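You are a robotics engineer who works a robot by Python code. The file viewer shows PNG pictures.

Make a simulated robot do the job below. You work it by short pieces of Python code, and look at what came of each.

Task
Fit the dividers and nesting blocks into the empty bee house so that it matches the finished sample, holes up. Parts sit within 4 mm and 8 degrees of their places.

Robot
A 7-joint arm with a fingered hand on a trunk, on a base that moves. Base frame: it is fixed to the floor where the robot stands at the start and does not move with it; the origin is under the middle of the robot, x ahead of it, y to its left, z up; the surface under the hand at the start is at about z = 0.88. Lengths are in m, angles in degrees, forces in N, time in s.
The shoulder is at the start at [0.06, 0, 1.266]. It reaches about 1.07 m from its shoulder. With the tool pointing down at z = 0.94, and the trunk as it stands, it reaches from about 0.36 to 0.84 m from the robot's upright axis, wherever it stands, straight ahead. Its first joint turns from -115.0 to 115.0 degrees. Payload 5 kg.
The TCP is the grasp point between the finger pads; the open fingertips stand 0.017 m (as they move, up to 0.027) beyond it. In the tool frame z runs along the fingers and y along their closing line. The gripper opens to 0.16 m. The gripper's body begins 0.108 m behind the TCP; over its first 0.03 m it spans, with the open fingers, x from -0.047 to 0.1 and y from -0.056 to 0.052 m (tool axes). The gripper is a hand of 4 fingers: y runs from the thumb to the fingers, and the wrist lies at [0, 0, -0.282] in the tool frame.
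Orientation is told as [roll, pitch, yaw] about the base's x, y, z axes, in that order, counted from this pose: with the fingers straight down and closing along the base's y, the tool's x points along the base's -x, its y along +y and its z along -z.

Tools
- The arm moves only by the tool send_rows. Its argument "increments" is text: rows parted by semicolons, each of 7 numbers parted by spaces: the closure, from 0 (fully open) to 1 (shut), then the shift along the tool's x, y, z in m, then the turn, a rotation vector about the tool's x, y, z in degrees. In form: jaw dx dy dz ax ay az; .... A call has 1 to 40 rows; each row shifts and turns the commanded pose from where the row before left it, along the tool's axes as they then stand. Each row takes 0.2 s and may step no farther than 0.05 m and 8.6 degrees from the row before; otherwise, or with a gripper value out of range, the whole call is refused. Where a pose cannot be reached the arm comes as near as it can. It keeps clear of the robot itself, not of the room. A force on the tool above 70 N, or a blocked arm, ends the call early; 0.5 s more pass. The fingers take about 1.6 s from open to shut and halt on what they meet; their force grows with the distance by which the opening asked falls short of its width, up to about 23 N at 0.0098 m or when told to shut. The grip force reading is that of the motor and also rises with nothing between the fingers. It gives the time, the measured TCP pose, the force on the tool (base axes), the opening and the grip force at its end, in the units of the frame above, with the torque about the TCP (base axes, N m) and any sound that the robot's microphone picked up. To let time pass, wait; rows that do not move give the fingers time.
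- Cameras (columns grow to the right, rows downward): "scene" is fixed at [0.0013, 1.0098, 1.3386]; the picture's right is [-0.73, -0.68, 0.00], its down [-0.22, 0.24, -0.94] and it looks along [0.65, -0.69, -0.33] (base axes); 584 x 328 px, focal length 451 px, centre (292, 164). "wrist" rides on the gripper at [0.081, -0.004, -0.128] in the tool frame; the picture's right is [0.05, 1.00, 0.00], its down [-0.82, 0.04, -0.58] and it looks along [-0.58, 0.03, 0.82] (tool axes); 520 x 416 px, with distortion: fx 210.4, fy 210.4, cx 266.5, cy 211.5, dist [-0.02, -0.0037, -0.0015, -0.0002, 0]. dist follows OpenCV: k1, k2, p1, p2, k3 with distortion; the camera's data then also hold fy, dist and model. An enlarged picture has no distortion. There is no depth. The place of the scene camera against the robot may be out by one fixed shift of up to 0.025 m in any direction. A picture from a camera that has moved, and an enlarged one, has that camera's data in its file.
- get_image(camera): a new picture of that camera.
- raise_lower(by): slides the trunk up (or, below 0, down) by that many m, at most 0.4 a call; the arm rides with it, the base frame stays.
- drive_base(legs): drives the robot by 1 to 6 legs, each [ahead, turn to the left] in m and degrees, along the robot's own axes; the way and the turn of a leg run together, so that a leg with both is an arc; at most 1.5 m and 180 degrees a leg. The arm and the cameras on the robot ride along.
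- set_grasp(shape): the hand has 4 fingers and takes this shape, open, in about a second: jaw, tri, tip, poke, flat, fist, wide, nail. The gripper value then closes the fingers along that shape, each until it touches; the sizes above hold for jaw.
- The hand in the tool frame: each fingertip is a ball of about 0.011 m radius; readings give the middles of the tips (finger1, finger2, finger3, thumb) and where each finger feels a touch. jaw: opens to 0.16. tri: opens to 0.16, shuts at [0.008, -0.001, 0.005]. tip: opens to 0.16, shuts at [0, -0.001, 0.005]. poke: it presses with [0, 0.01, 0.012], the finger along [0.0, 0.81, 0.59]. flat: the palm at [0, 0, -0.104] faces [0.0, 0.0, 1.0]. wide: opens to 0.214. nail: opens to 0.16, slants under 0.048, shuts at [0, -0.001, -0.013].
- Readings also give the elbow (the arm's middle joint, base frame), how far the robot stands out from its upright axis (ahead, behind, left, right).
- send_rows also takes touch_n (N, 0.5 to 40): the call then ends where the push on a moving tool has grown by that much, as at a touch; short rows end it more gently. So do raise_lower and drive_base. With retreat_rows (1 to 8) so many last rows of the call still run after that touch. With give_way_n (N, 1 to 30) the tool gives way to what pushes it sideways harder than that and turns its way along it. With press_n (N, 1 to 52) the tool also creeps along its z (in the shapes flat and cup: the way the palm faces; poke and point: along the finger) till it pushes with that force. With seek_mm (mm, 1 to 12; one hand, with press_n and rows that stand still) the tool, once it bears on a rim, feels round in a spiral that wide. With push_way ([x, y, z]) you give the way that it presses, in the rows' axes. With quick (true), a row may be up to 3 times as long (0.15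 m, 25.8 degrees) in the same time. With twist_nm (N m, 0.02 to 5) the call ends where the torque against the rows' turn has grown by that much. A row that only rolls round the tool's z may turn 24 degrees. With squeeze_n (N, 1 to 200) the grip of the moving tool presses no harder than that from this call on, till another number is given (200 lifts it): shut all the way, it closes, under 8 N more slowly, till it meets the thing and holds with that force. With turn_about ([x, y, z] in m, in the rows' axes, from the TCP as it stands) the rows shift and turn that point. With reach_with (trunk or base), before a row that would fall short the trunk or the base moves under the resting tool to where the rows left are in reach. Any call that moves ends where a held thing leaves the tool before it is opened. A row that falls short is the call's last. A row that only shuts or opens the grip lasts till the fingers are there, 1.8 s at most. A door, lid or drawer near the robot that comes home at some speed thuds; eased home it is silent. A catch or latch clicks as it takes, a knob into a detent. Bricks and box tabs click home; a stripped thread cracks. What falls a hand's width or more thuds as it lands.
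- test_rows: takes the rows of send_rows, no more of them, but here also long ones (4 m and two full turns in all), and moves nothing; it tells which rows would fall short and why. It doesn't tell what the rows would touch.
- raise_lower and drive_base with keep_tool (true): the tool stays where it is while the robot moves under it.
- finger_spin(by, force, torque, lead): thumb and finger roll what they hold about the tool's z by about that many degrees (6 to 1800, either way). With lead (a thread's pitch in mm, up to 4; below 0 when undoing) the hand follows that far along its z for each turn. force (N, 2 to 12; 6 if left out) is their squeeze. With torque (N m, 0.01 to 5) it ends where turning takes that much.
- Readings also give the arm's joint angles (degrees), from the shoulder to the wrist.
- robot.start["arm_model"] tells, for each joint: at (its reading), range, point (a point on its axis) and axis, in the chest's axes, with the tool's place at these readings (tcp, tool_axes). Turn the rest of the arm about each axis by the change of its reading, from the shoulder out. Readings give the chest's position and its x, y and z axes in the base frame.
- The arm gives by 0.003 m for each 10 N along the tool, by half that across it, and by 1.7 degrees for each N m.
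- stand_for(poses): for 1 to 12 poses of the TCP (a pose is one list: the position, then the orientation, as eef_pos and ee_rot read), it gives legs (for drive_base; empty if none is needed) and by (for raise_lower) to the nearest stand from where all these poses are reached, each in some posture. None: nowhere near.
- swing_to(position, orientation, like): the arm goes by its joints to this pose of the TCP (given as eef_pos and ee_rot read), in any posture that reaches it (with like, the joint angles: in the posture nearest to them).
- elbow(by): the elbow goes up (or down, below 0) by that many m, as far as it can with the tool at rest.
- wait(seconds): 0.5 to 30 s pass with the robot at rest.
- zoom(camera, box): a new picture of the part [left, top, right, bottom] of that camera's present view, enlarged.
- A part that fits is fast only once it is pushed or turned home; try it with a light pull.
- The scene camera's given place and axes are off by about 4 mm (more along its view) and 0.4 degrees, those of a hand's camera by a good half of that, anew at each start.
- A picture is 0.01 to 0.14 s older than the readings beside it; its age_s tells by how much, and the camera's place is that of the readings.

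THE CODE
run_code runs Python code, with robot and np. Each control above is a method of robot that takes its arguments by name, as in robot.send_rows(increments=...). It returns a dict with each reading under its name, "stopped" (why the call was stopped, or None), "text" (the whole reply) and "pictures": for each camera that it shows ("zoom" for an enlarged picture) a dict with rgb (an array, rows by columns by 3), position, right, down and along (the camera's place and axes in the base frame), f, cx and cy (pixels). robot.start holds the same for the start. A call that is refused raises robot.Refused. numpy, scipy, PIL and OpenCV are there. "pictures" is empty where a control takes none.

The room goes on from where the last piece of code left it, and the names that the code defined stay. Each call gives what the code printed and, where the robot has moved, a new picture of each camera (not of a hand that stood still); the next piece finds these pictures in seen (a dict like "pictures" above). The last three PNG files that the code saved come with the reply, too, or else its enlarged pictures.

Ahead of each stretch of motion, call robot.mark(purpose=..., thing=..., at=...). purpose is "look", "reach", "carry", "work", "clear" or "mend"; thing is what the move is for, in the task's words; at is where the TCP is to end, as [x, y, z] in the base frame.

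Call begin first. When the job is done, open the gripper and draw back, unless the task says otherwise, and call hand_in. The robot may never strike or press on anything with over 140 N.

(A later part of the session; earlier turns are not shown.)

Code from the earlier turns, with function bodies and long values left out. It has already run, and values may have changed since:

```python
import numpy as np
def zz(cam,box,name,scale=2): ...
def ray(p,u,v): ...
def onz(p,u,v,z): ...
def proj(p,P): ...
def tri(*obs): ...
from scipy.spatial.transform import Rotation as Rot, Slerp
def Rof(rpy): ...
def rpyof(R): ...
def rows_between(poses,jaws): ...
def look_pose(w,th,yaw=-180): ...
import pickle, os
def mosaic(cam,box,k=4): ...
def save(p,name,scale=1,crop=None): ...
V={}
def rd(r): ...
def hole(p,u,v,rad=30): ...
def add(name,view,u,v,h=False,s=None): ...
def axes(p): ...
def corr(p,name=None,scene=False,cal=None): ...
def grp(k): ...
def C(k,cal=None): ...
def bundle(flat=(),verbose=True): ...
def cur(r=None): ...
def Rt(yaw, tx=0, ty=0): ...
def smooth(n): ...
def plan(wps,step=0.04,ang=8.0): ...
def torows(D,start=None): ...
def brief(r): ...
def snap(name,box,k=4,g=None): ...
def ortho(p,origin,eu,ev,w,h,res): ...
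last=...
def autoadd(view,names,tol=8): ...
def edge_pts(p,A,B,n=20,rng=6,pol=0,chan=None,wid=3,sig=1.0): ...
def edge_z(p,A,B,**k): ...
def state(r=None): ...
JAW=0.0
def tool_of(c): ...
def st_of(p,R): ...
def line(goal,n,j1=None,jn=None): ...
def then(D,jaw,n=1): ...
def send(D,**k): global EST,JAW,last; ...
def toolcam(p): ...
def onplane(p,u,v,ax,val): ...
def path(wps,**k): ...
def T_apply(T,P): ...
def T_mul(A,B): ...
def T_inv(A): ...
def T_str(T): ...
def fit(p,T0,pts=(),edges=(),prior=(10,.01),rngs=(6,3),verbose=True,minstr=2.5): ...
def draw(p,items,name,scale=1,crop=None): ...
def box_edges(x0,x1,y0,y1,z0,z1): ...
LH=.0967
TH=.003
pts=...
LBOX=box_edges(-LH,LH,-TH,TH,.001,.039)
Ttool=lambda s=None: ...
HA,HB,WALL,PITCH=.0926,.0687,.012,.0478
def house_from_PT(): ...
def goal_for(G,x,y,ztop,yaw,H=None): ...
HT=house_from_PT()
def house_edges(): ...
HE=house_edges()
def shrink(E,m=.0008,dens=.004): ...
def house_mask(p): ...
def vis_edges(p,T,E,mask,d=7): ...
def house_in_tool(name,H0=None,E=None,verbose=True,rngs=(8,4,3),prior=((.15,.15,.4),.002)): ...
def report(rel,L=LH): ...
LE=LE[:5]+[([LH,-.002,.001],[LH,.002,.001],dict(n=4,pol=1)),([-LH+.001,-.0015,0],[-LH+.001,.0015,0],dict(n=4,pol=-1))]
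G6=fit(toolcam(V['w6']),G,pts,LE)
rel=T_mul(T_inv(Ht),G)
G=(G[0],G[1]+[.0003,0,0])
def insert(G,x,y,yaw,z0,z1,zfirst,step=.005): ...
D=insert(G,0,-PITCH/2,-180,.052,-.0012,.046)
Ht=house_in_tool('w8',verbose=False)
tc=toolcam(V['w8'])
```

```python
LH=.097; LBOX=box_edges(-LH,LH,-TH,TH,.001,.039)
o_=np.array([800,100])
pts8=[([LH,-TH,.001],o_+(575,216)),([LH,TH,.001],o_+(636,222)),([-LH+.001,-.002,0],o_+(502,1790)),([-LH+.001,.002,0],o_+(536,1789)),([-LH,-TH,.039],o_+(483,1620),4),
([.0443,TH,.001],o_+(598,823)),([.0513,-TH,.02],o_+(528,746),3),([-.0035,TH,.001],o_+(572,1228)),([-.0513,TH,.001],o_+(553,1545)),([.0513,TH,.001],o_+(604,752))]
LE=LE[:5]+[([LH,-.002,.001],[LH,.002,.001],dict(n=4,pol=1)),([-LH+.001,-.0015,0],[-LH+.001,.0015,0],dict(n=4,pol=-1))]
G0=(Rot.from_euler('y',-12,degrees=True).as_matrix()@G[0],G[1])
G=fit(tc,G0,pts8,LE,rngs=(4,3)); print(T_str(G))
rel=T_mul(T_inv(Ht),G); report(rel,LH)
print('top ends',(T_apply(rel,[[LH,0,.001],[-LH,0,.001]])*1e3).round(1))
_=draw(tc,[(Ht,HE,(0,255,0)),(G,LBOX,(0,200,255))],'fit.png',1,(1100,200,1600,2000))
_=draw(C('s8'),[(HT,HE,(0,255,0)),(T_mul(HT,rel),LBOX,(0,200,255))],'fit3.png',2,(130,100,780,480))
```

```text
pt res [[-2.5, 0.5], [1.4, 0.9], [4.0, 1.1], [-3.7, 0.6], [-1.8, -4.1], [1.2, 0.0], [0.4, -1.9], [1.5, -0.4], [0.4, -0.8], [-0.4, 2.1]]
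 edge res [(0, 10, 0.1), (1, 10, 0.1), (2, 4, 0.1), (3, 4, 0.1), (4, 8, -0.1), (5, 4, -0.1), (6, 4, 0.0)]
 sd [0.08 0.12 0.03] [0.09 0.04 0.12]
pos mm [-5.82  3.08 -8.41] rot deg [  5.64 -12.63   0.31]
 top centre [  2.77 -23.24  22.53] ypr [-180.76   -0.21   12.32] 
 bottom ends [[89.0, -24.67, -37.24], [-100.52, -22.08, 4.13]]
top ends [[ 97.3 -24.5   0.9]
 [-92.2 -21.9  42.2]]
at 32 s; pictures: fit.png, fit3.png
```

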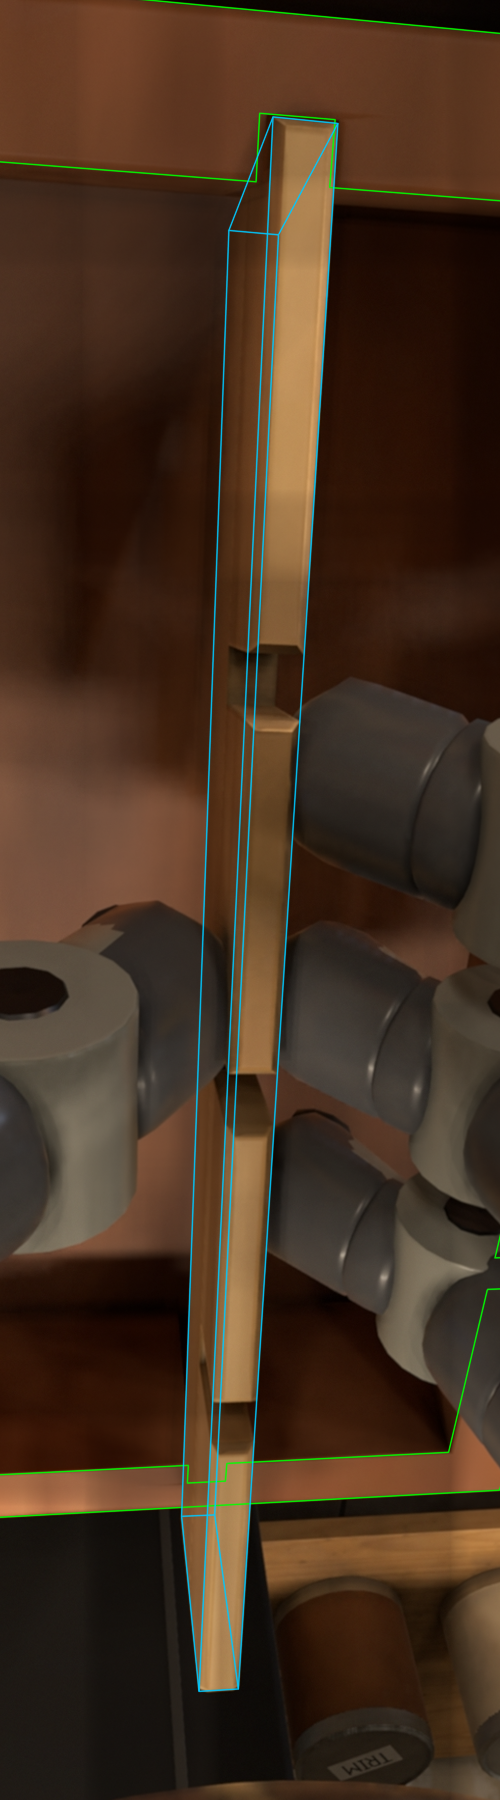

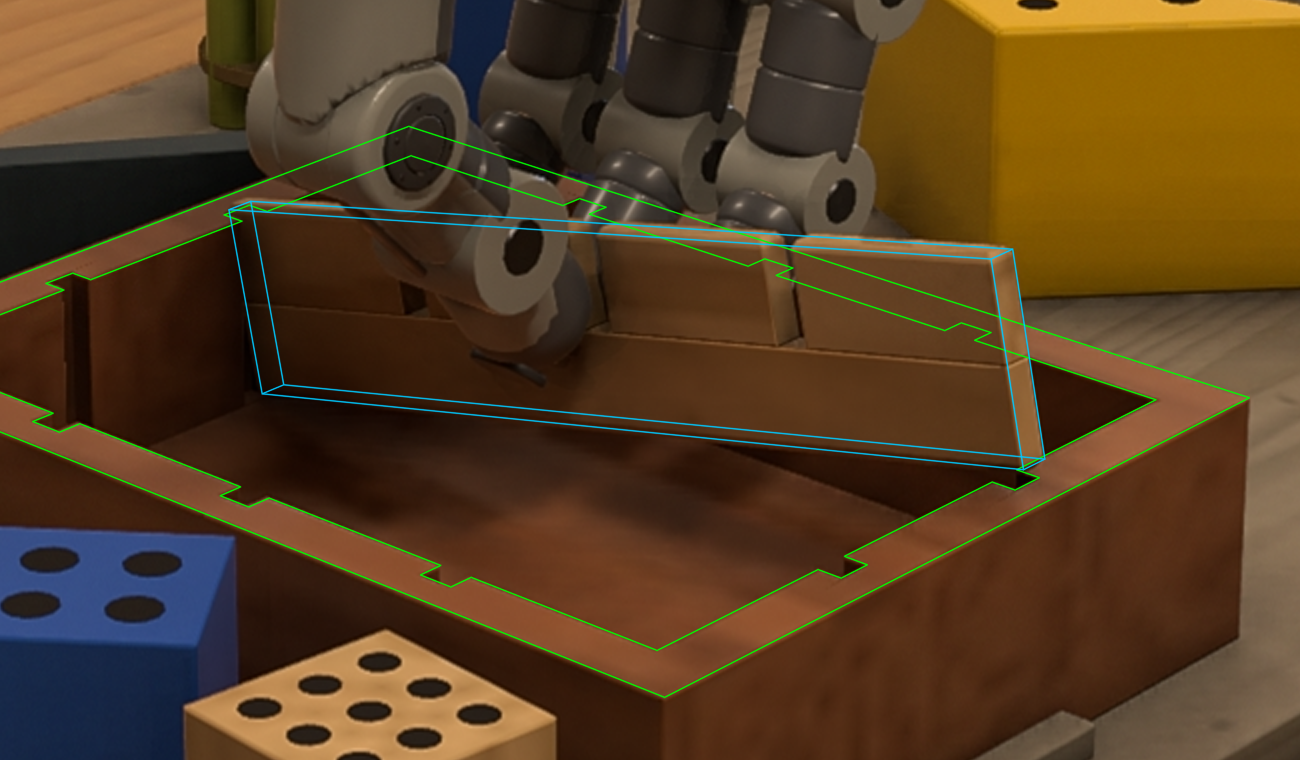

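```python
EST=st_of(*T_mul(HT,T_inv(Ht))[::-1])
def div_pose(pitch,yaw,roll,xg,yc,znear,L=LH):
    """house-frame pose: pitch>0 = gable end down; end face meets rim level at x=xg; near bottom corner at znear"""
    R=Rot.from_euler('y',pitch,degrees=True).as_matrix()@Rot.from_euler('x',roll,degrees=True).as_matrix()@Rof([0,0,-180+yaw])
    nb=R@[-L,0,.04]; gb=R@[L,0,.04]; tz=znear-nb[2]; d=min(.039,max(0,-(gb[2]+tz)))
    ge=R@[L,0,.04-d/np.cos(np.radians(pitch))]
    return (R,np.array([xg-ge[0],yc-(R@[L,0,.04-d/2])[1],tz]))
def tool_for(To,G): 
    Tt=T_mul(T_mul(HT,To),T_inv(G)); return st_of(Tt[1],Tt[0])
rowsD=[np.r_[EST,1]]
for s in smooth(8)[1:]:
    To=div_pose(12.3+(2-12.3)*s,-.76*(1-s),-.21*(1-s),.0970,-.0245+.0006*s,.0041-.0018*s)
    rowsD.append(np.r_[tool_for(To,G),1])
D=np.array(rowsD); print(D.round(4)); report(To,LH)
robot.mark(purpose='mend',thing='first long divider, caught on the rim',at=[float(x) for x in D[-1,:3]])
send(D,squeeze_n=200)
def measure_long(name,G0,box=(50,0,390,335),rngs=(7,4,3)):
    snap(name,list(box),6); tc=toolcam(V[name])
    Ht=house_in_tool(name,verbose=False)
    G=fit(tc,G0,(),LE,prior=(1,.001),rngs=rngs); print('G',T_str(G))
    rel=T_mul(T_inv(Ht),G); report(rel,LH); print(' tool',st_of(*T_mul(HT,T_inv(Ht))[::-1]),'\n cmd ',EST)
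    qa=proj(tc,T_apply(G,[LH,0,.02]))[0]; qb=proj(tc,T_apply(G,[-LH,0,.02]))[0]
    it=[(Ht,HE,(0,255,0)),(G,LBOX,(0,200,255))]
    a=draw(tc,it,'_a.png',2,(qa[0]-150,qa[1]-80,qa[0]+150,qa[1]+220)); b_=draw(tc,it,'_b.png',2,(qb[0]-150,qb[1]-180,qb[0]+150,qb[1]+120))
    a2=draw(tc,[],'_a.png',2,(qa[0]-150,qa[1]-80,qa[0]+150,qa[1]+220)); b2=draw(tc,[],'_b.png',2,(qb[0]-150,qb[1]-180,qb[0]+150,qb[1]+120))
    os.remove('_a.png');os.remove('_b.png')
    im=np.zeros((1204,1204,3),np.uint8)
    for (i,j),x in {(0,0):a,(0,1):b_,(1,0):a2,(1,1):b2}.items(): im[i*602:i*602+x.shape[0],j*602:j*602+x.shape[1]]=x
    save(im,'ends.png'); return Ht,G,rel
Ht,G,rel=measure_long('w9',G)
V['s9']=mosaic('scene',[245,170,350,225],6); save(V['s9'],'s9.png',2)
```

```text
[[   0.6295    0.3293    0.9537 -179.5988   -5.9242   -0.3182    1.    ]
 [   0.6297    0.3294    0.9548 -179.5495   -5.9026   -0.9844    1.    ]
 [   0.6301    0.3293    0.957  -179.4621   -5.8522   -2.2817    1.    ]
 [   0.6305    0.3292    0.9598 -179.3531   -5.7893   -3.9016    1.    ]
 [   0.6306    0.3291    0.9626 -179.2443   -5.7264   -5.5215    1.    ]
 [   0.6305    0.329     0.9653 -179.1357   -5.6635   -7.1413    1.    ]
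 [   0.6302    0.3289    0.968  -179.0272   -5.6006   -8.7611    1.    ]
 [   0.6297    0.3289    0.9702 -178.9406   -5.5504  -10.0556    1.    ]
 [   0.6295    0.3288    0.9713 -178.8974   -5.5253  -10.7022    1.    ]]
 top centre [  1.3  -23.9   38.89] ypr [-180.    0.    2.] 
 bottom ends [[96.84, -23.9, -4.47], [-97.04, -23.9, 2.3]]
t 33.6 stop None pos [0.6278, 0.3282, 0.9703] rot [6.0, 10.5, -179.2] F [1.1, 0.6, -0.4] T [0.0, 0.0, 0.0] w 0.0024 gf 22.8 q [-14.5, 27.0, -18.3, 132.7, 8.7, 12.9, 75.1]
   touch [[0.0294, 0.0049, 0.0048], [-0.0004, 0.004, 0.0044], [-0.0308, 0.0037, 0.0058], [-0.0007, -0.0018, 0.0051]]
   joints allow a turn about the tool's z of [160.0, -310.0]
  read-EST (mm,deg) [-1.67 -0.61 -0.96 -0.31 -0.33  0.12]
 edge res [(0, 10, 0.1), (1, 10, -0.2), (2, 10, -0.1), (3, 9, 0.1), (4, 10, 0.0), (5, 4, 0.0), (6, 4, -0.0)]
 sd [0.09 0.4  0.05] [0.33 0.08 0.4 ]
G pos mm [-5.86  3.02 -8.31] rot deg [  5.41 -12.21  -0.06]
 top centre [  0.5  -23.7   38.22] ypr [-180.01   -0.56    1.7 ] 
 bottom ends [[96.28, -24.11, -4.63], [-97.64, -24.07, 1.11]]
 tool [   0.6287    0.3289    0.9707 -179.203    -5.8868  -10.5725] 
 cmd  [   0.6295    0.3288    0.9713 -178.8974   -5.5253  -10.7022]
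at 34 s; pictures: scene, wrist, ends.png, s9.png
```

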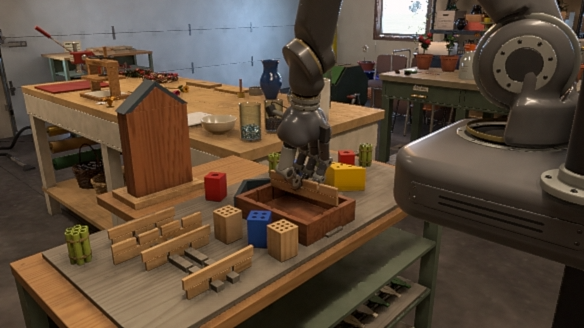

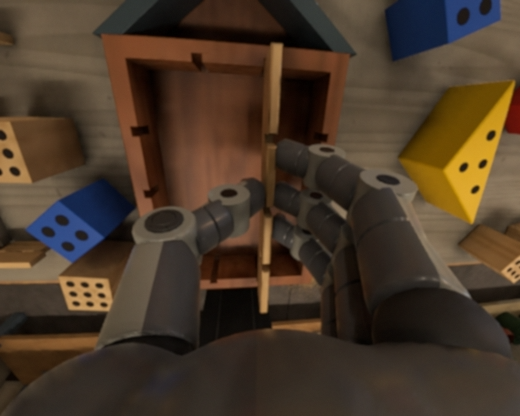

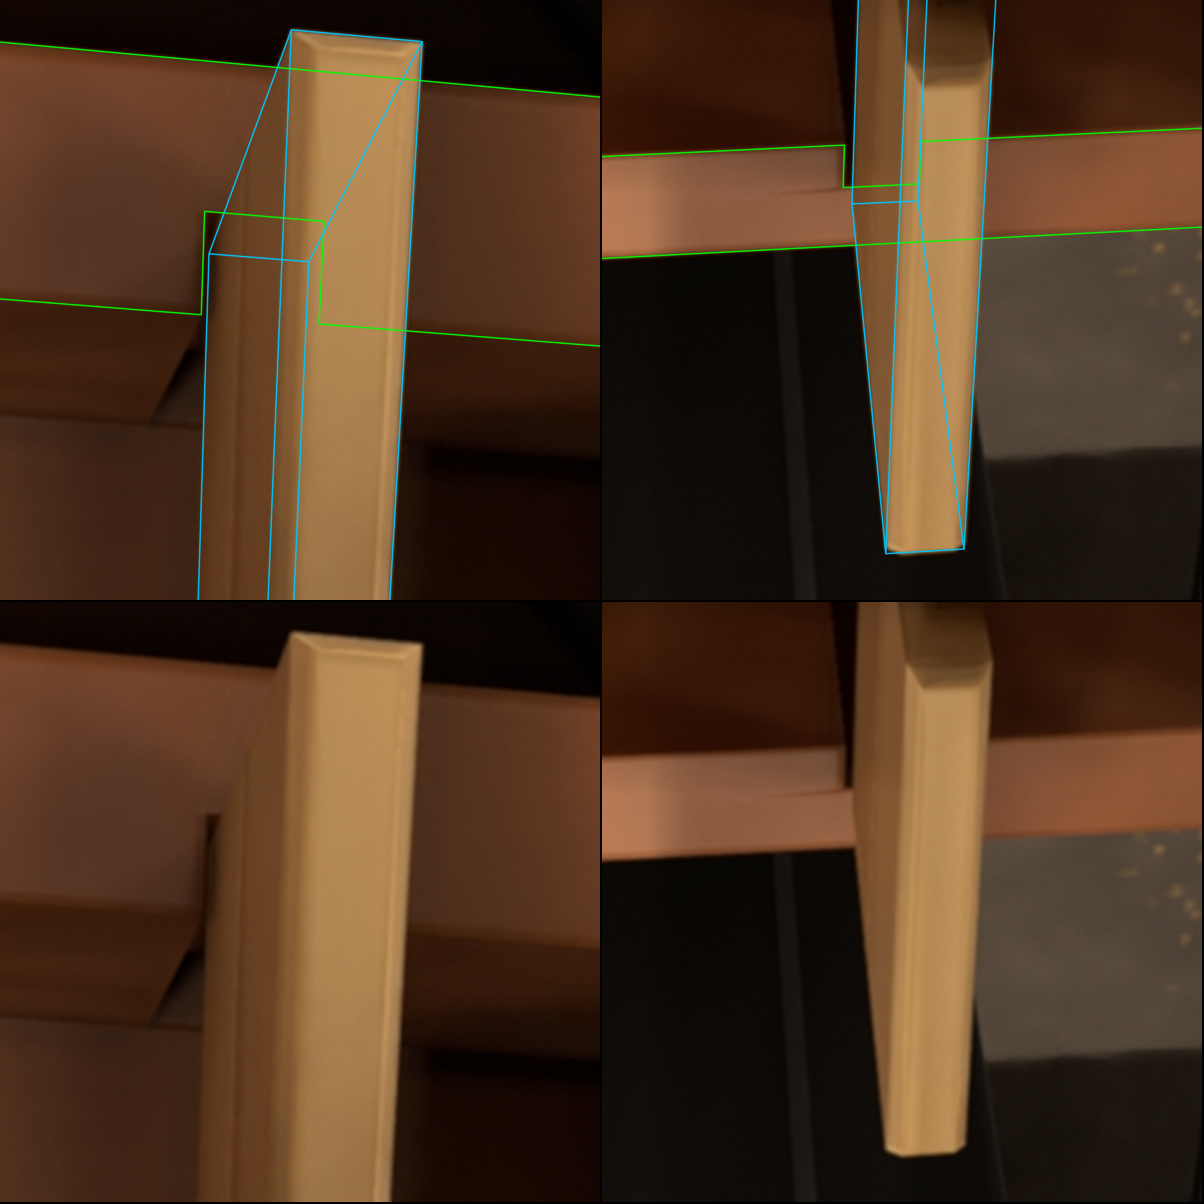

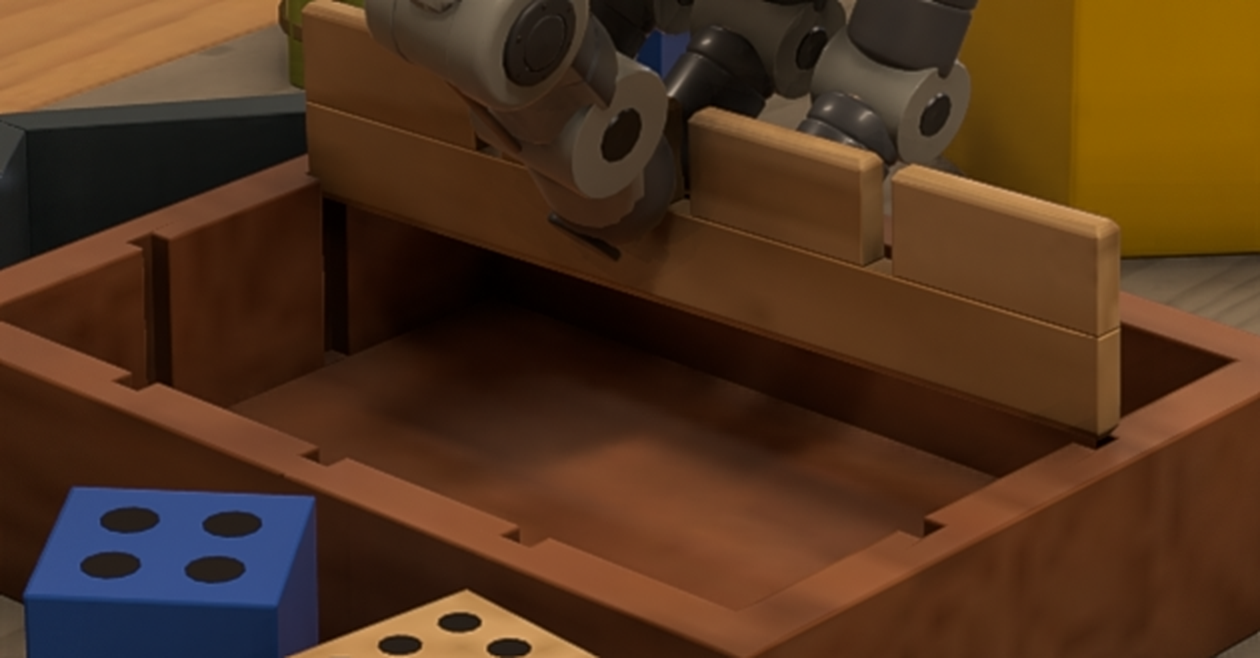

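```python
EST=st_of(*T_mul(HT,T_inv(Ht))[::-1])
seq=[div_pose(1.7,0,-.4,.0974,-.0240,.0012),div_pose(1.7,0,-.4,.0975,-.0240,.0010),div_pose(1.25,0,-.4,.0975,-.0240,-.0006),div_pose(.7,0,-.4,.0974,-.0240,-.0026),div_pose(.2,0,-.4,.0973,-.0240,-.005)]
D=np.array([np.r_[EST,1]]+[np.r_[tool_for(To,G),1] for To in seq]); print(D.round(4))
send(D,touch_n=3)
Ht,G,rel=measure_long('w10',G)
V['s10']=mosaic('scene',[245,170,350,225],6); save(V['s10'],'s10.png',2)
```

```text
[[   0.6287    0.3289    0.9707 -179.203    -5.8868  -10.5725    1.    ]
 [   0.6297    0.3289    0.9708 -179.2235   -5.7319  -10.5661    1.    ]
 [   0.6298    0.3289    0.9706 -179.2235   -5.7319  -10.5661    1.    ]
 [   0.6295    0.3289    0.9698 -179.2237   -5.7305  -11.0161    1.    ]
 [   0.6292    0.3289    0.9688 -179.2241   -5.7289  -11.566     1.    ]
 [   0.6288    0.3289    0.9673 -179.2244   -5.7274  -12.066     1.    ]]
t 35.0 stop None pos [0.6296, 0.3283, 0.9683] rot [5.7, 11.9, -179.2] F [0.1, -0.3, -0.4] T [0.01, -0.03, 0.0] w 0.0024 gf 23.0 q [-12.8, 27.0, -16.6, 133.9, 10.3, 9.6, 75.1]
   touch [[0.0303, 0.0057, 0.0049], [-0.0003, 0.0043, 0.0045], [-0.0295, 0.0038, 0.0052], [-0.0006, -0.0024, 0.0049]]
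   joints allow a turn about the tool's z of [160.0, -320.0]
  read-EST (mm,deg) [ 0.8  -0.55  0.99  0.01  0.19  0.09]
 edge res [(0, 10, 0.1), (1, 10, 0.0), (2, 9, -0.1), (3, 9, 0.1), (4, 10, -0.0), (5, 4, 0.0), (6, 4, -0.0)]
 sd [0.09 0.4  0.05] [0.32 0.08 0.39]
G pos mm [-5.9   3.01 -8.38] rot deg [  5.38 -12.15  -0.06]
 top centre [  0.08 -23.47  34.64] ypr [-180.01   -0.39    0.12] 
 bottom ends [[96.99, -23.76, -5.57], [-97.01, -23.72, -5.15]]
 tool [   0.6285    0.3291    0.9672 -179.2497   -5.692   -12.0786] 
 cmd  [   0.6288    0.3289    0.9673 -179.2244   -5.7274  -12.066 ]
at 35 s; pictures: scene, wrist, ends.png, s10.png
```

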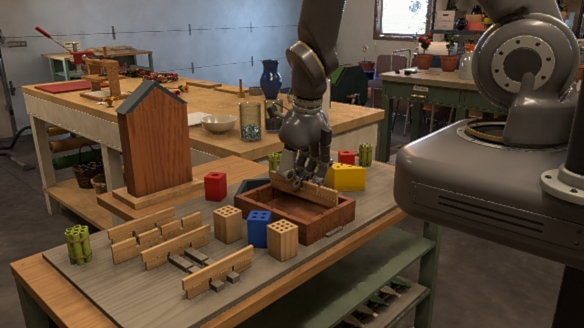

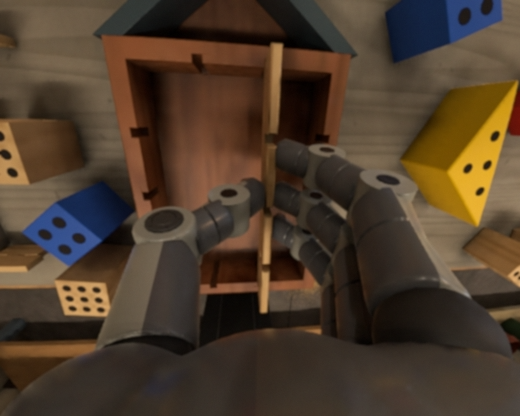

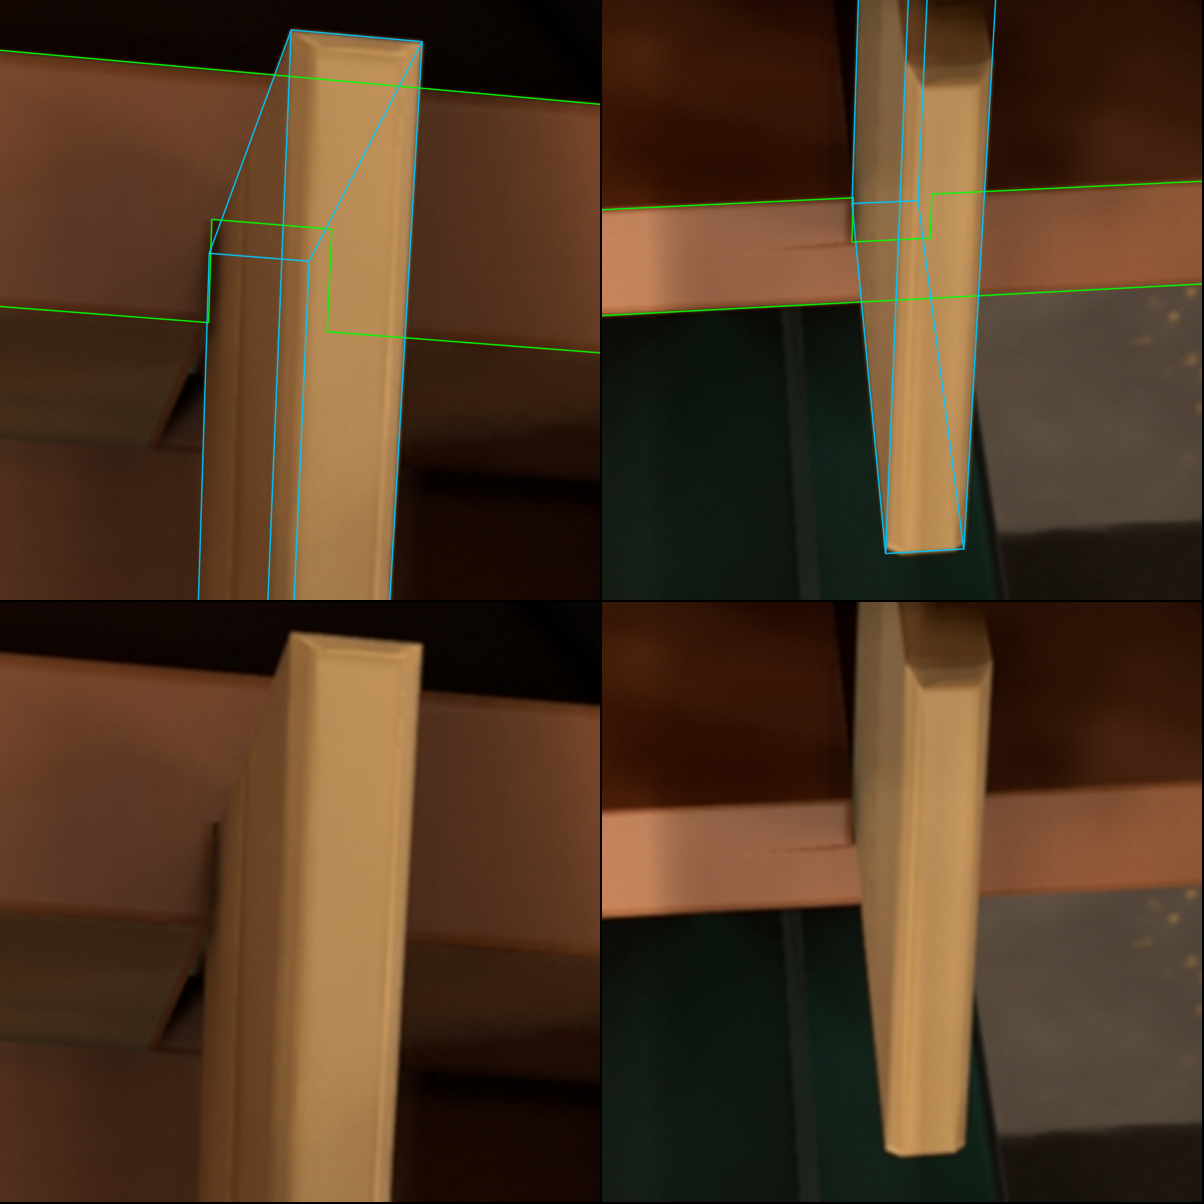

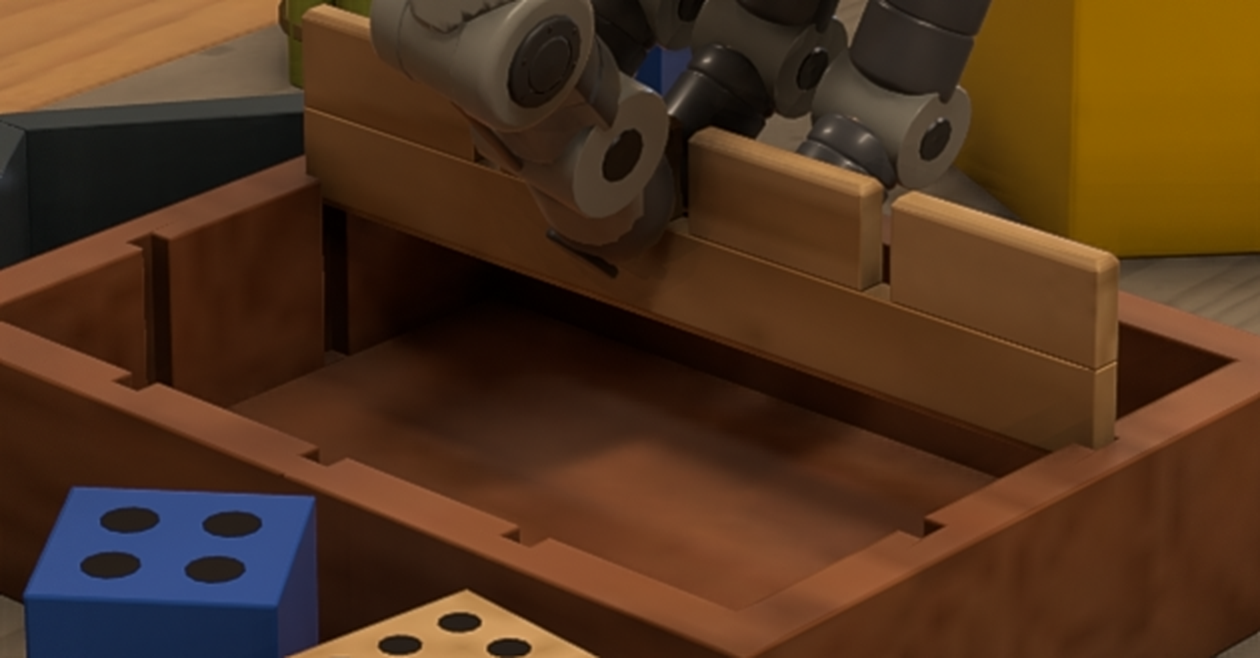

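```python
EST=st_of(*T_mul(HT,T_inv(Ht))[::-1])
robot.mark(purpose='carry',thing='first long divider',at=[0.6285,0.3288,0.932])
D=np.array([np.r_[EST,1]]+[np.r_[goal_for(G,0,-PITCH/2,z,-180),1] for z in np.r_[np.linspace(.030,.003,7),0,-.002]])
send(D,touch_n=5)
Ht,G,rel=measure_long('w11',G)
V['s11']=mosaic('scene',[245,170,350,225],6); save(V['s11'],'s11.png',2)
```

```text
t 37.7 stop stopped in row 9: the force on the tool changed by as much as was asked; the commanded pose now lies on the row's line, as far along as the tool got pos [0.6288, 0.329, 0.932] rot [5.4, 12.3, -179.3] F [-0.4, -0.4, 1.7] T [-0.02, 0.04, 0.0] w 0.0024 gf 23.2 q [-7.8, 32.1, -11.4, 133.4, 13.4, 3.3, 75.1]
   touch [[0.0304, 0.0048, 0.0046], [0.0005, 0.0037, 0.0054], [-0.0304, 0.0043, 0.0048], [0.0006, -0.0022, 0.005]]
   joints allow a turn about the tool's z of [170.0, -330.0]
   stopped in row 9 the force on the tool changed by as much as was asked; the commanded pose now lies on the row's line, as far along as the tool got
  read-EST (mm,deg) [0. 0. 0. 0. 0. 0.]
 edge res [(0, 9, -0.0), (1, 9, 0.1), (2, 7, 1.5), (3, 9, -0.4), (4, 10, -0.1), (5, 4, -0.0), (6, 4, 0.0)]
 sd [0.09 0.52 0.08] [0.42 0.09 0.51]
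G pos mm [-6.18  3.07 -7.93] rot deg [  5.32 -12.61  -0.05]
 top centre [ -0.01 -23.95  -0.97] ypr [-180.09   -0.1     0.38] 
 bottom ends [[96.72, -24.17, -41.61], [-97.27, -23.88, -40.32]]
 tool [   0.6286    0.3288    0.9322 -179.356    -5.3687  -12.2705] 
 cmd  [   0.6288    0.329     0.932  -179.3132   -5.2505  -12.3637]
at 38 s; pictures: scene, wrist, ends.png, s11.png
```

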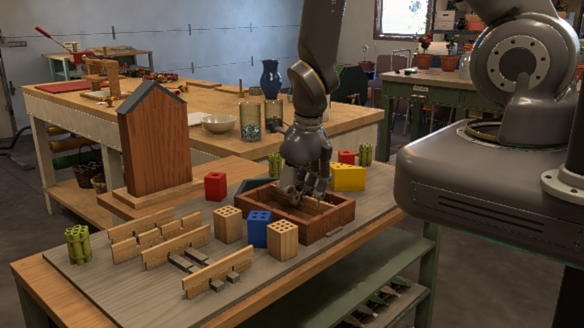

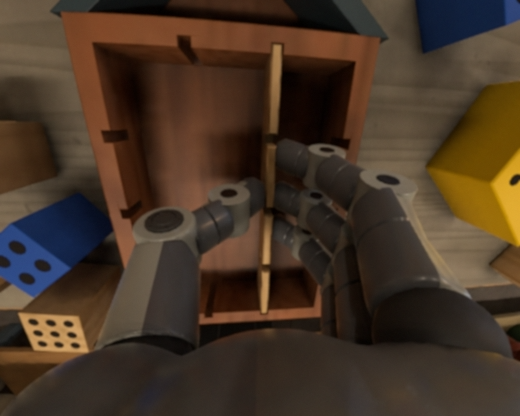

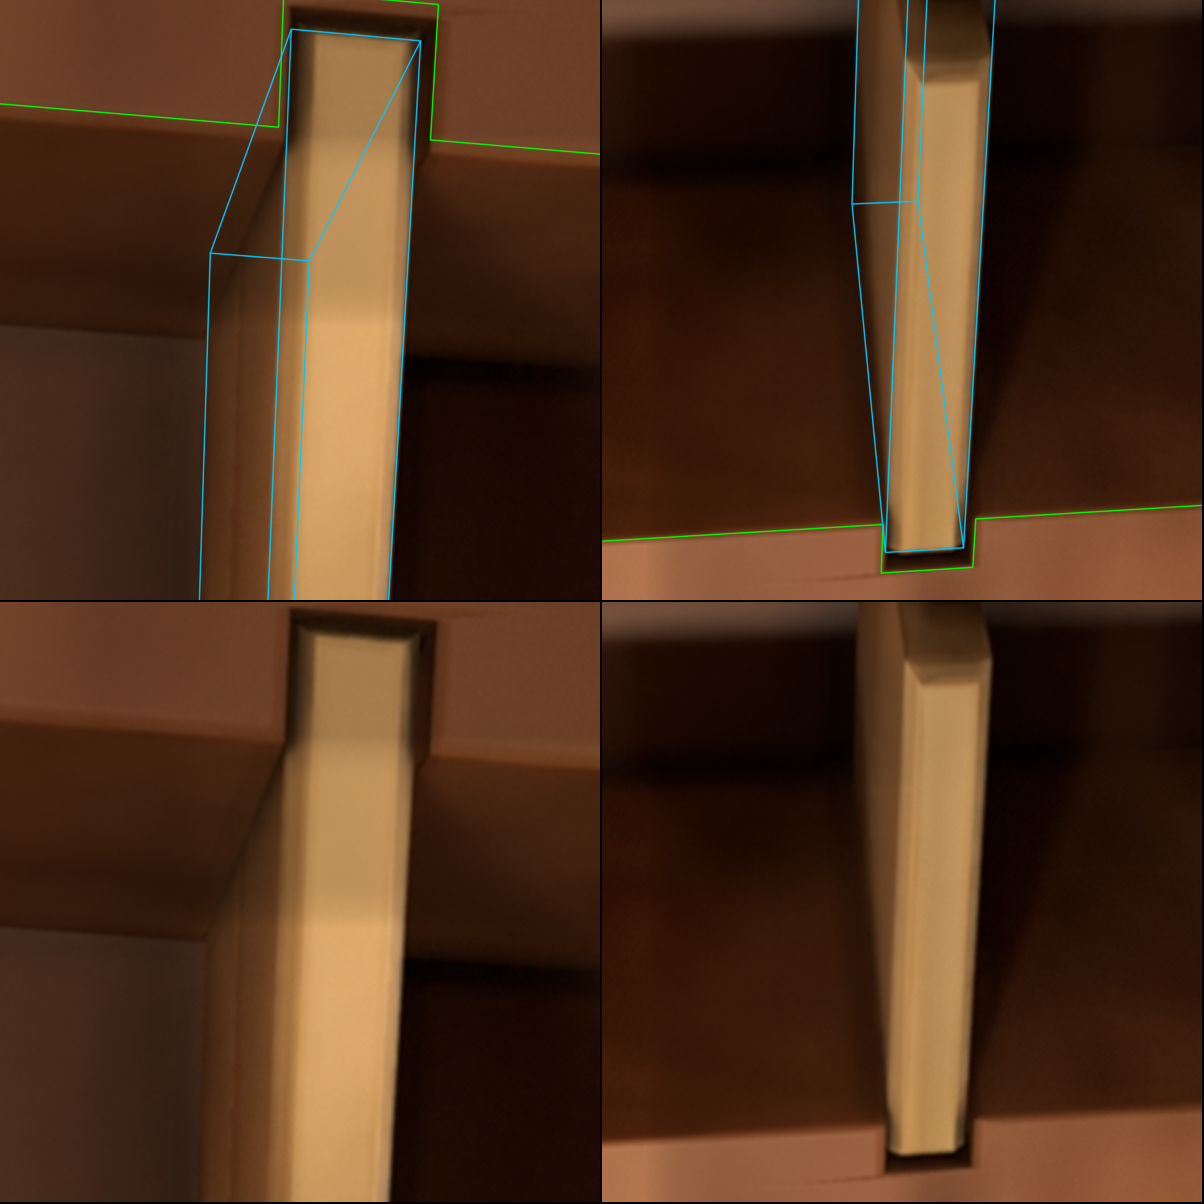

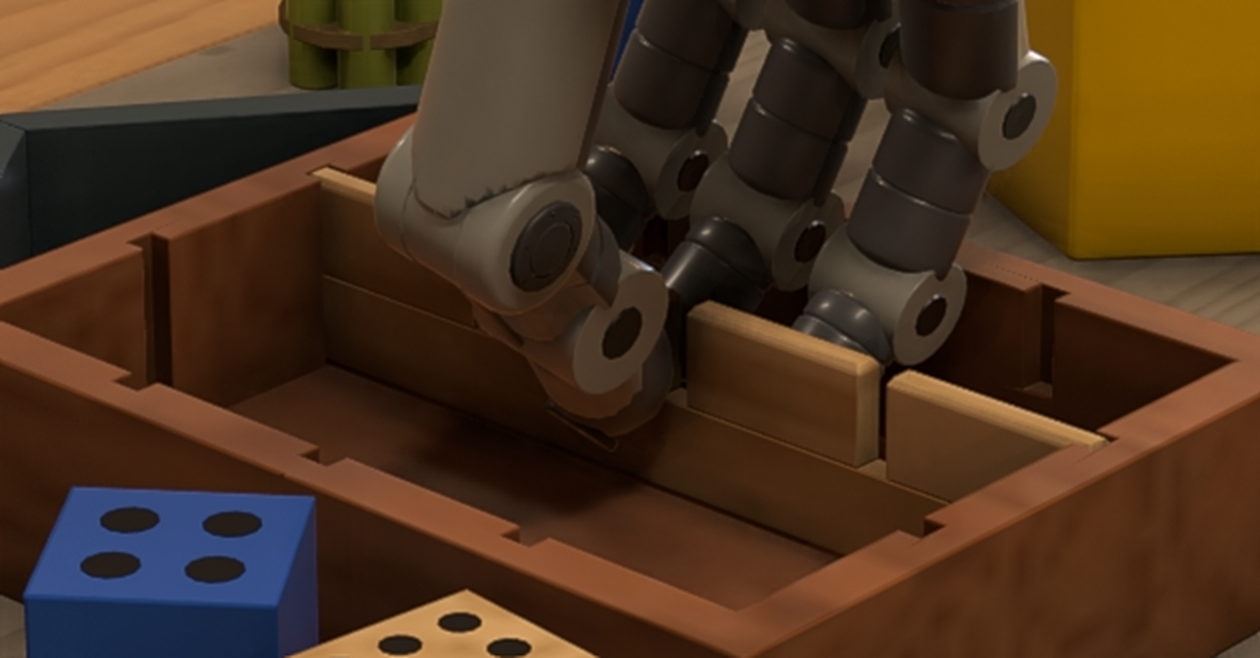

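```python
import re,json
def tips_of(rows):
    t=robot.test_rows(increments=rows)['text']
    m=re.search(r'base frame\): (\[\[.*?\]\])',t)
    return np.array(json.loads(m.group(1))) if m else t
def get_cmd():
    L=1.5; T={}
    for ax in(0,1):
        for s in(1,-1):
            v=np.zeros(3);v[ax]=s*L; T[ax,s]=tips_of('%.3f %f %f %f 0 0 0'%(JAW,*v))
            if isinstance(T[ax,s],str): print(T[ax,s]); return None
    X=(T[0,1]-T[0,-1]).mean(0)/2/L;Y=(T[1,1]-T[1,-1]).mean(0)/2/L
    U,_,Vt=np.linalg.svd(np.c_[X,Y,np.cross(X,Y)]);R=U@Vt
    p=(np.mean(list(T.values()),0)-np.array(last['fingertips'])@R.T).mean(0)
    return st_of(p,R)
print(get_cmd())
w=C('w3')
pts=[([LH,-TH,.001],(1619,284)),([LH,TH,.001],(1641,286)),([LH,-TH,.039],(1548,289),3),([-LH+.001,0,0],(1414,906),3),([.0443,TH,.001],(1559,514)),([-.0035,TH,.001],(1501,673))]
L2=fit(w,(Rof([0,0,-89.8]),np.array([.7315,.6192,.9322])),pts,LE[:5],prior=(np.array([3,.1,1]),np.array([.003,.003,.0004])),rngs=(4,3)); print(st_of(L2[1],L2[0]))
_=draw(w,[(L2,LBOX,(0,255,0))],'fit.png',1.5,(1330,250,1700,950))
```

```text
[   0.6295    0.3278    0.9321 -179.1703   -5.148   -12.2215]
 pt res [[-1.7, -0.2], [0.2, -0.6], [2.6, 0.4], [-1.1, -0.6], [0.2, 0.7], [0.8, 2.2]]
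 edge res [(0, 10, -0.1), (1, 10, 0.2), (2, 10, 0.1), (3, 4, 0.2), (4, 2, -1.0)]
 sd [0.21 0.1  0.08] [0.2  0.24 0.41]
[  0.7309   0.6202   0.9321 -89.8773  -0.0025  -1.8696]
at 38 s; pictures: scene, wrist, fit.png
```

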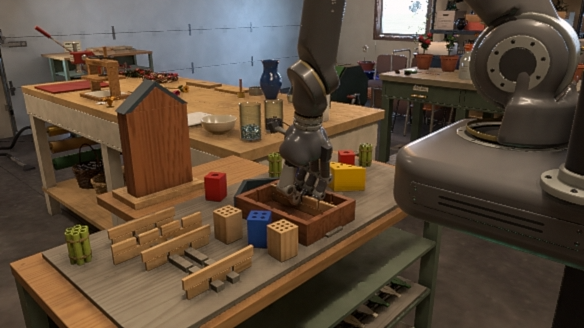

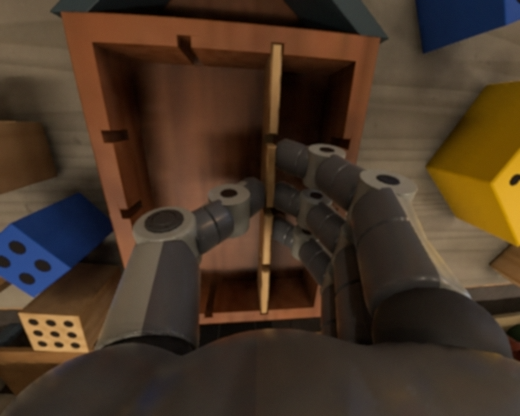

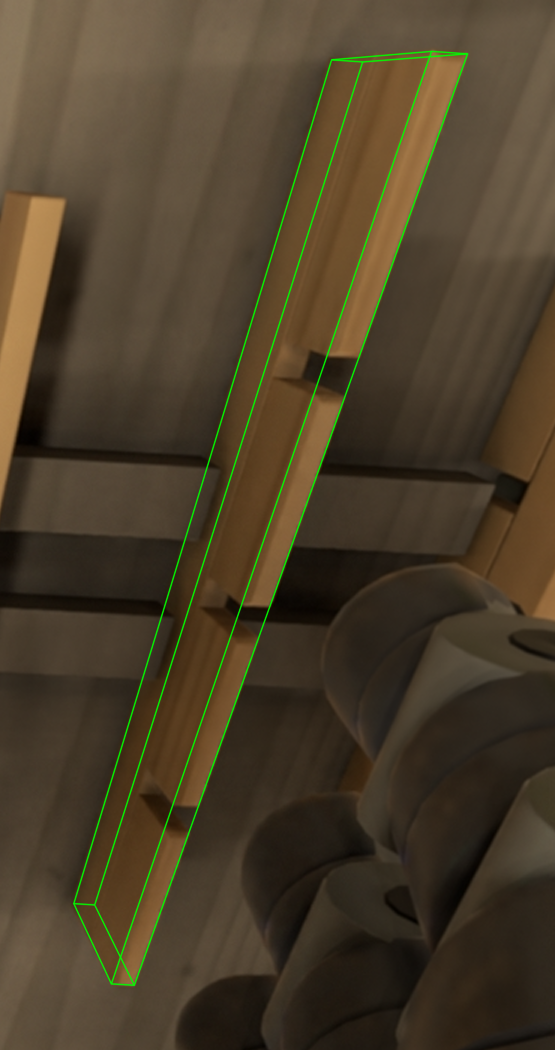

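```python
def mark(p,t,at): robot.mark(purpose=p,thing=t,at=[round(float(x),4) for x in at[:3]])
EST=get_cmd()
up=EST.copy(); up[2]+=.05
mark('clear','first long divider',up)
D=then(np.array([np.r_[EST,1]]),.92); JAW=.92
D=np.vstack([D,line(up,4)[1:]])
send(D); print(last['fingertips'])
GN=(Rot.from_euler('x',6.0,degrees=True).as_matrix(),np.array([-.0085,.003,-.0038]))
def tool_w(To,G):
    Tt=T_mul(To,T_inv(G)); return st_of(Tt[1],Tt[0])
gr=tool_w((Rof([0,0,-89.8]),np.array([.7311,.6197,.9321])),GN); print(gr)
hv=gr+[0,0,.04,0,0,0]
D=path([[.635,.37,1.01,-168,-4,-10,.85],[.70,.54,1.015,-115,-1,-3,.8],np.r_[hv+[0,-.002,.012,-1,0,0],.8],np.r_[gr+[0,0,.02,0,0,0],.8]])
print(D.round(3)); print(robot.test_rows(increments=torows(D))['text'])
```

```text
t 39.9 stop None pos [0.6276, 0.3284, 0.9831] rot [5.5, 12.3, -179.4] F [0.2, -1.2, 0.0] T [-0.03, 0.01, -0.03] w 0.0129 gf 0.0 q [-13.7, 24.5, -17.9, 134.4, 10.2, 11.4, 73.9]
   joints allow a turn about the tool's z of [160.0, -310.0]
  read-EST (mm,deg) [-1.94  0.63  0.98 -0.24 -0.22 -0.13]
[[0.0306, 0.0169, 0.0058], [0.0006, 0.0172, 0.0058], [-0.0294, 0.0165, 0.0067], [0.0007, -0.0191, 0.004]]
[  0.7285   0.6282   0.928  -89.8011   0.0209  -6.    ]
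[[   0.63     0.328    0.982 -179.17    -5.148  -12.222    0.92 ]
 [   0.631    0.34     0.992 -176.138   -4.808  -11.579    0.897]
 [   0.634    0.363    1.008 -170.066   -4.176  -10.362    0.857]
 [   0.639    0.389    1.011 -162.434   -3.585   -9.043    0.84 ]
 [   0.647    0.414    1.012 -154.804   -3.072   -7.676    0.828]
 [   0.656    0.438    1.013 -147.168   -2.612   -6.329    0.818]
 [   0.667    0.462    1.014 -139.51    -2.194   -5.094    0.81 ]
 [   0.677    0.486    1.015 -131.821   -1.803   -4.063    0.805]
 [   0.688    0.51     1.015 -124.097   -1.431   -3.334    0.801]
 [   0.698    0.535    1.015 -116.346   -1.064   -3.008    0.8  ]
 [   0.708    0.563    1.013 -108.603   -0.702   -3.412    0.8  ]
 [   0.717    0.591    1.006 -100.913   -0.36    -4.451    0.8  ]
 [   0.726    0.618    0.991  -93.251   -0.047   -5.693    0.8  ]
 [   0.728    0.628    0.963  -90.02     0.021   -6.       0.8  ]
 [   0.728    0.628    0.948  -89.801    0.021   -6.       0.8  ]]
every row is in reach
fingertips at the last pose, as now bent (base frame): [[0.746, 0.658, 0.943], [0.746, 0.628, 0.943], [0.746, 0.598, 0.943], [0.71, 0.628, 0.942]]
at 40 s; pictures: scene, wrist
```

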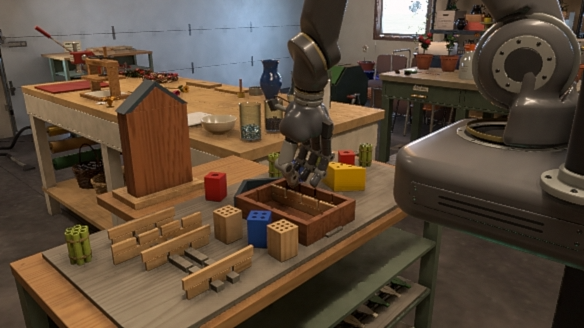

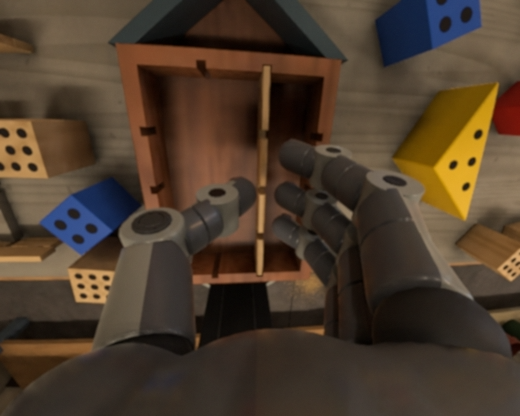

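```python
mark('reach','second long divider',gr)
D=path([[.635,.37,1.01,-168,-4,-11,.85],[.70,.54,1.015,-115,-1,-7,.8],np.r_[hv+[0,-.003,.018,-1,0,0],.8],np.r_[gr+[0,0,.025,0,0,0],.8]])
D=np.vstack([D,np.r_[gr+[0,0,.012,0,0,0],.8],np.r_[gr+[0,0,.003,0,0,0],.8],np.r_[gr,.8]])
send(D)
snap('w12',[200,25,340,320],6); tc=toolcam(V['w12'])
G_=fit(tc,GN,(),LE,prior=(2,.002),rngs=(16,6,3)); print(T_str(G_))
_=draw(tc,[(G_,LBOX,(0,255,0))],'fit.png',.7)
```

```text
t 43.7 stop None pos [0.7286, 0.6298, 0.9272] rot [6.0, 0.0, -89.7] F [0.8, 0.3, 0.4] T [-0.02, 0.01, 0.0] w 0.0314 gf 0.1 q [-24.9, 46.7, 1.9, 97.6, -17.3, 35.4, 25.0]
   joints allow a turn about the tool's z of [220.0, -220.0]
  read-EST (mm,deg) [ 0.12  1.61 -0.81  0.1   0.01  0.  ]
 edge res [(0, 10, -0.0), (1, 9, 0.1), (2, 10, -0.0), (3, 9, 0.0), (4, 6, -0.1), (5, 4, -0.1), (6, 4, 0.0)]
 sd [0.15 0.51 0.08] [0.14 0.16 0.75]
pos mm [-8.88  3.69 -3.24] rot deg [ 4.76 -0.83  0.25]
at 44 s; pictures: scene, wrist, fit.png
```

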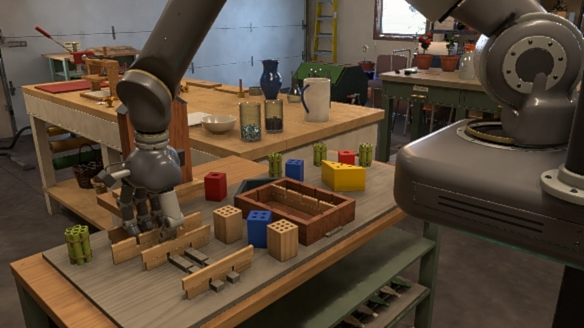

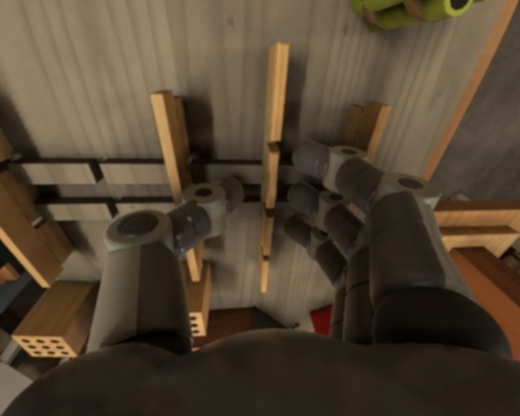

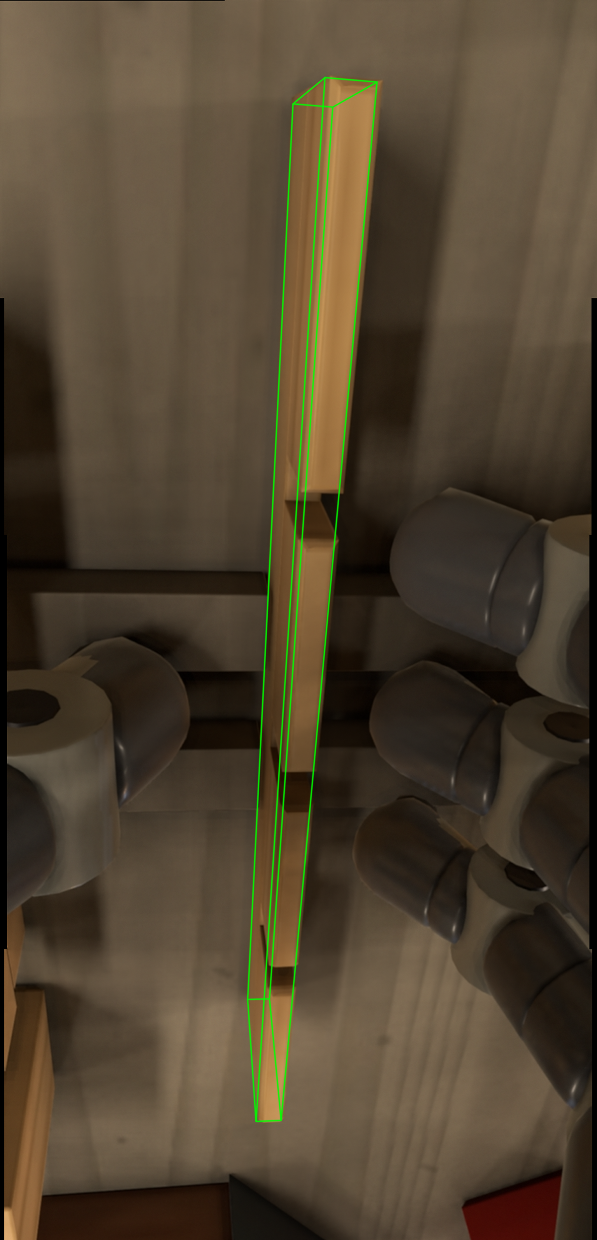

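```python
D=then(np.array([np.r_[EST,JAW]]),1.0,2)
send(D,squeeze_n=200)
snap('w13',[200,25,340,320],6); tc=toolcam(V['w13'])
LE[0]=(*LE[0][:2],dict(pol=0)); 
G=fit(tc,GN,(),LE,prior=(2,.002),rngs=(9,5,3)); print(T_str(G))
_=draw(tc,[(G,LBOX,(0,255,0))],'fit.png',1,(300,50,650,1700))
```

```text
t 45.6 stop None pos [0.7281, 0.6287, 0.927] rot [6.2, 0.0, -89.7] F [1.4, 0.2, -0.7] T [0.0, -0.03, 0.01] w 0.0018 gf 22.9 q [-24.9, 46.6, 1.9, 97.8, -17.3, 35.2, 25.0]
   mean force [0.31, 0.11, 0.08]
   touch [[0.03, 0.0044, 0.0045], [-0.0001, 0.0031, 0.0058], [-0.0303, 0.0042, 0.0057], [-0.0006, -0.0018, 0.0037]]
   joints allow a turn about the tool's z of [220.0, -220.0]
  read-EST (mm,deg) [-0.38  0.51 -1.01  0.1   0.01 -0.2 ]
 edge res [(0, 9, 0.1), (1, 10, -0.1), (2, 9, -0.0), (3, 8, -0.3), (4, 7, 0.1), (5, 4, 0.0), (6, 4, -0.0)]
 sd [0.16 0.63 0.07] [0.11 0.2  1.02]
pos mm [ -9.78   1.47 -10.15] rot deg [1.84 3.23 0.17]
at 46 s; pictures: scene, wrist, fit.png
```

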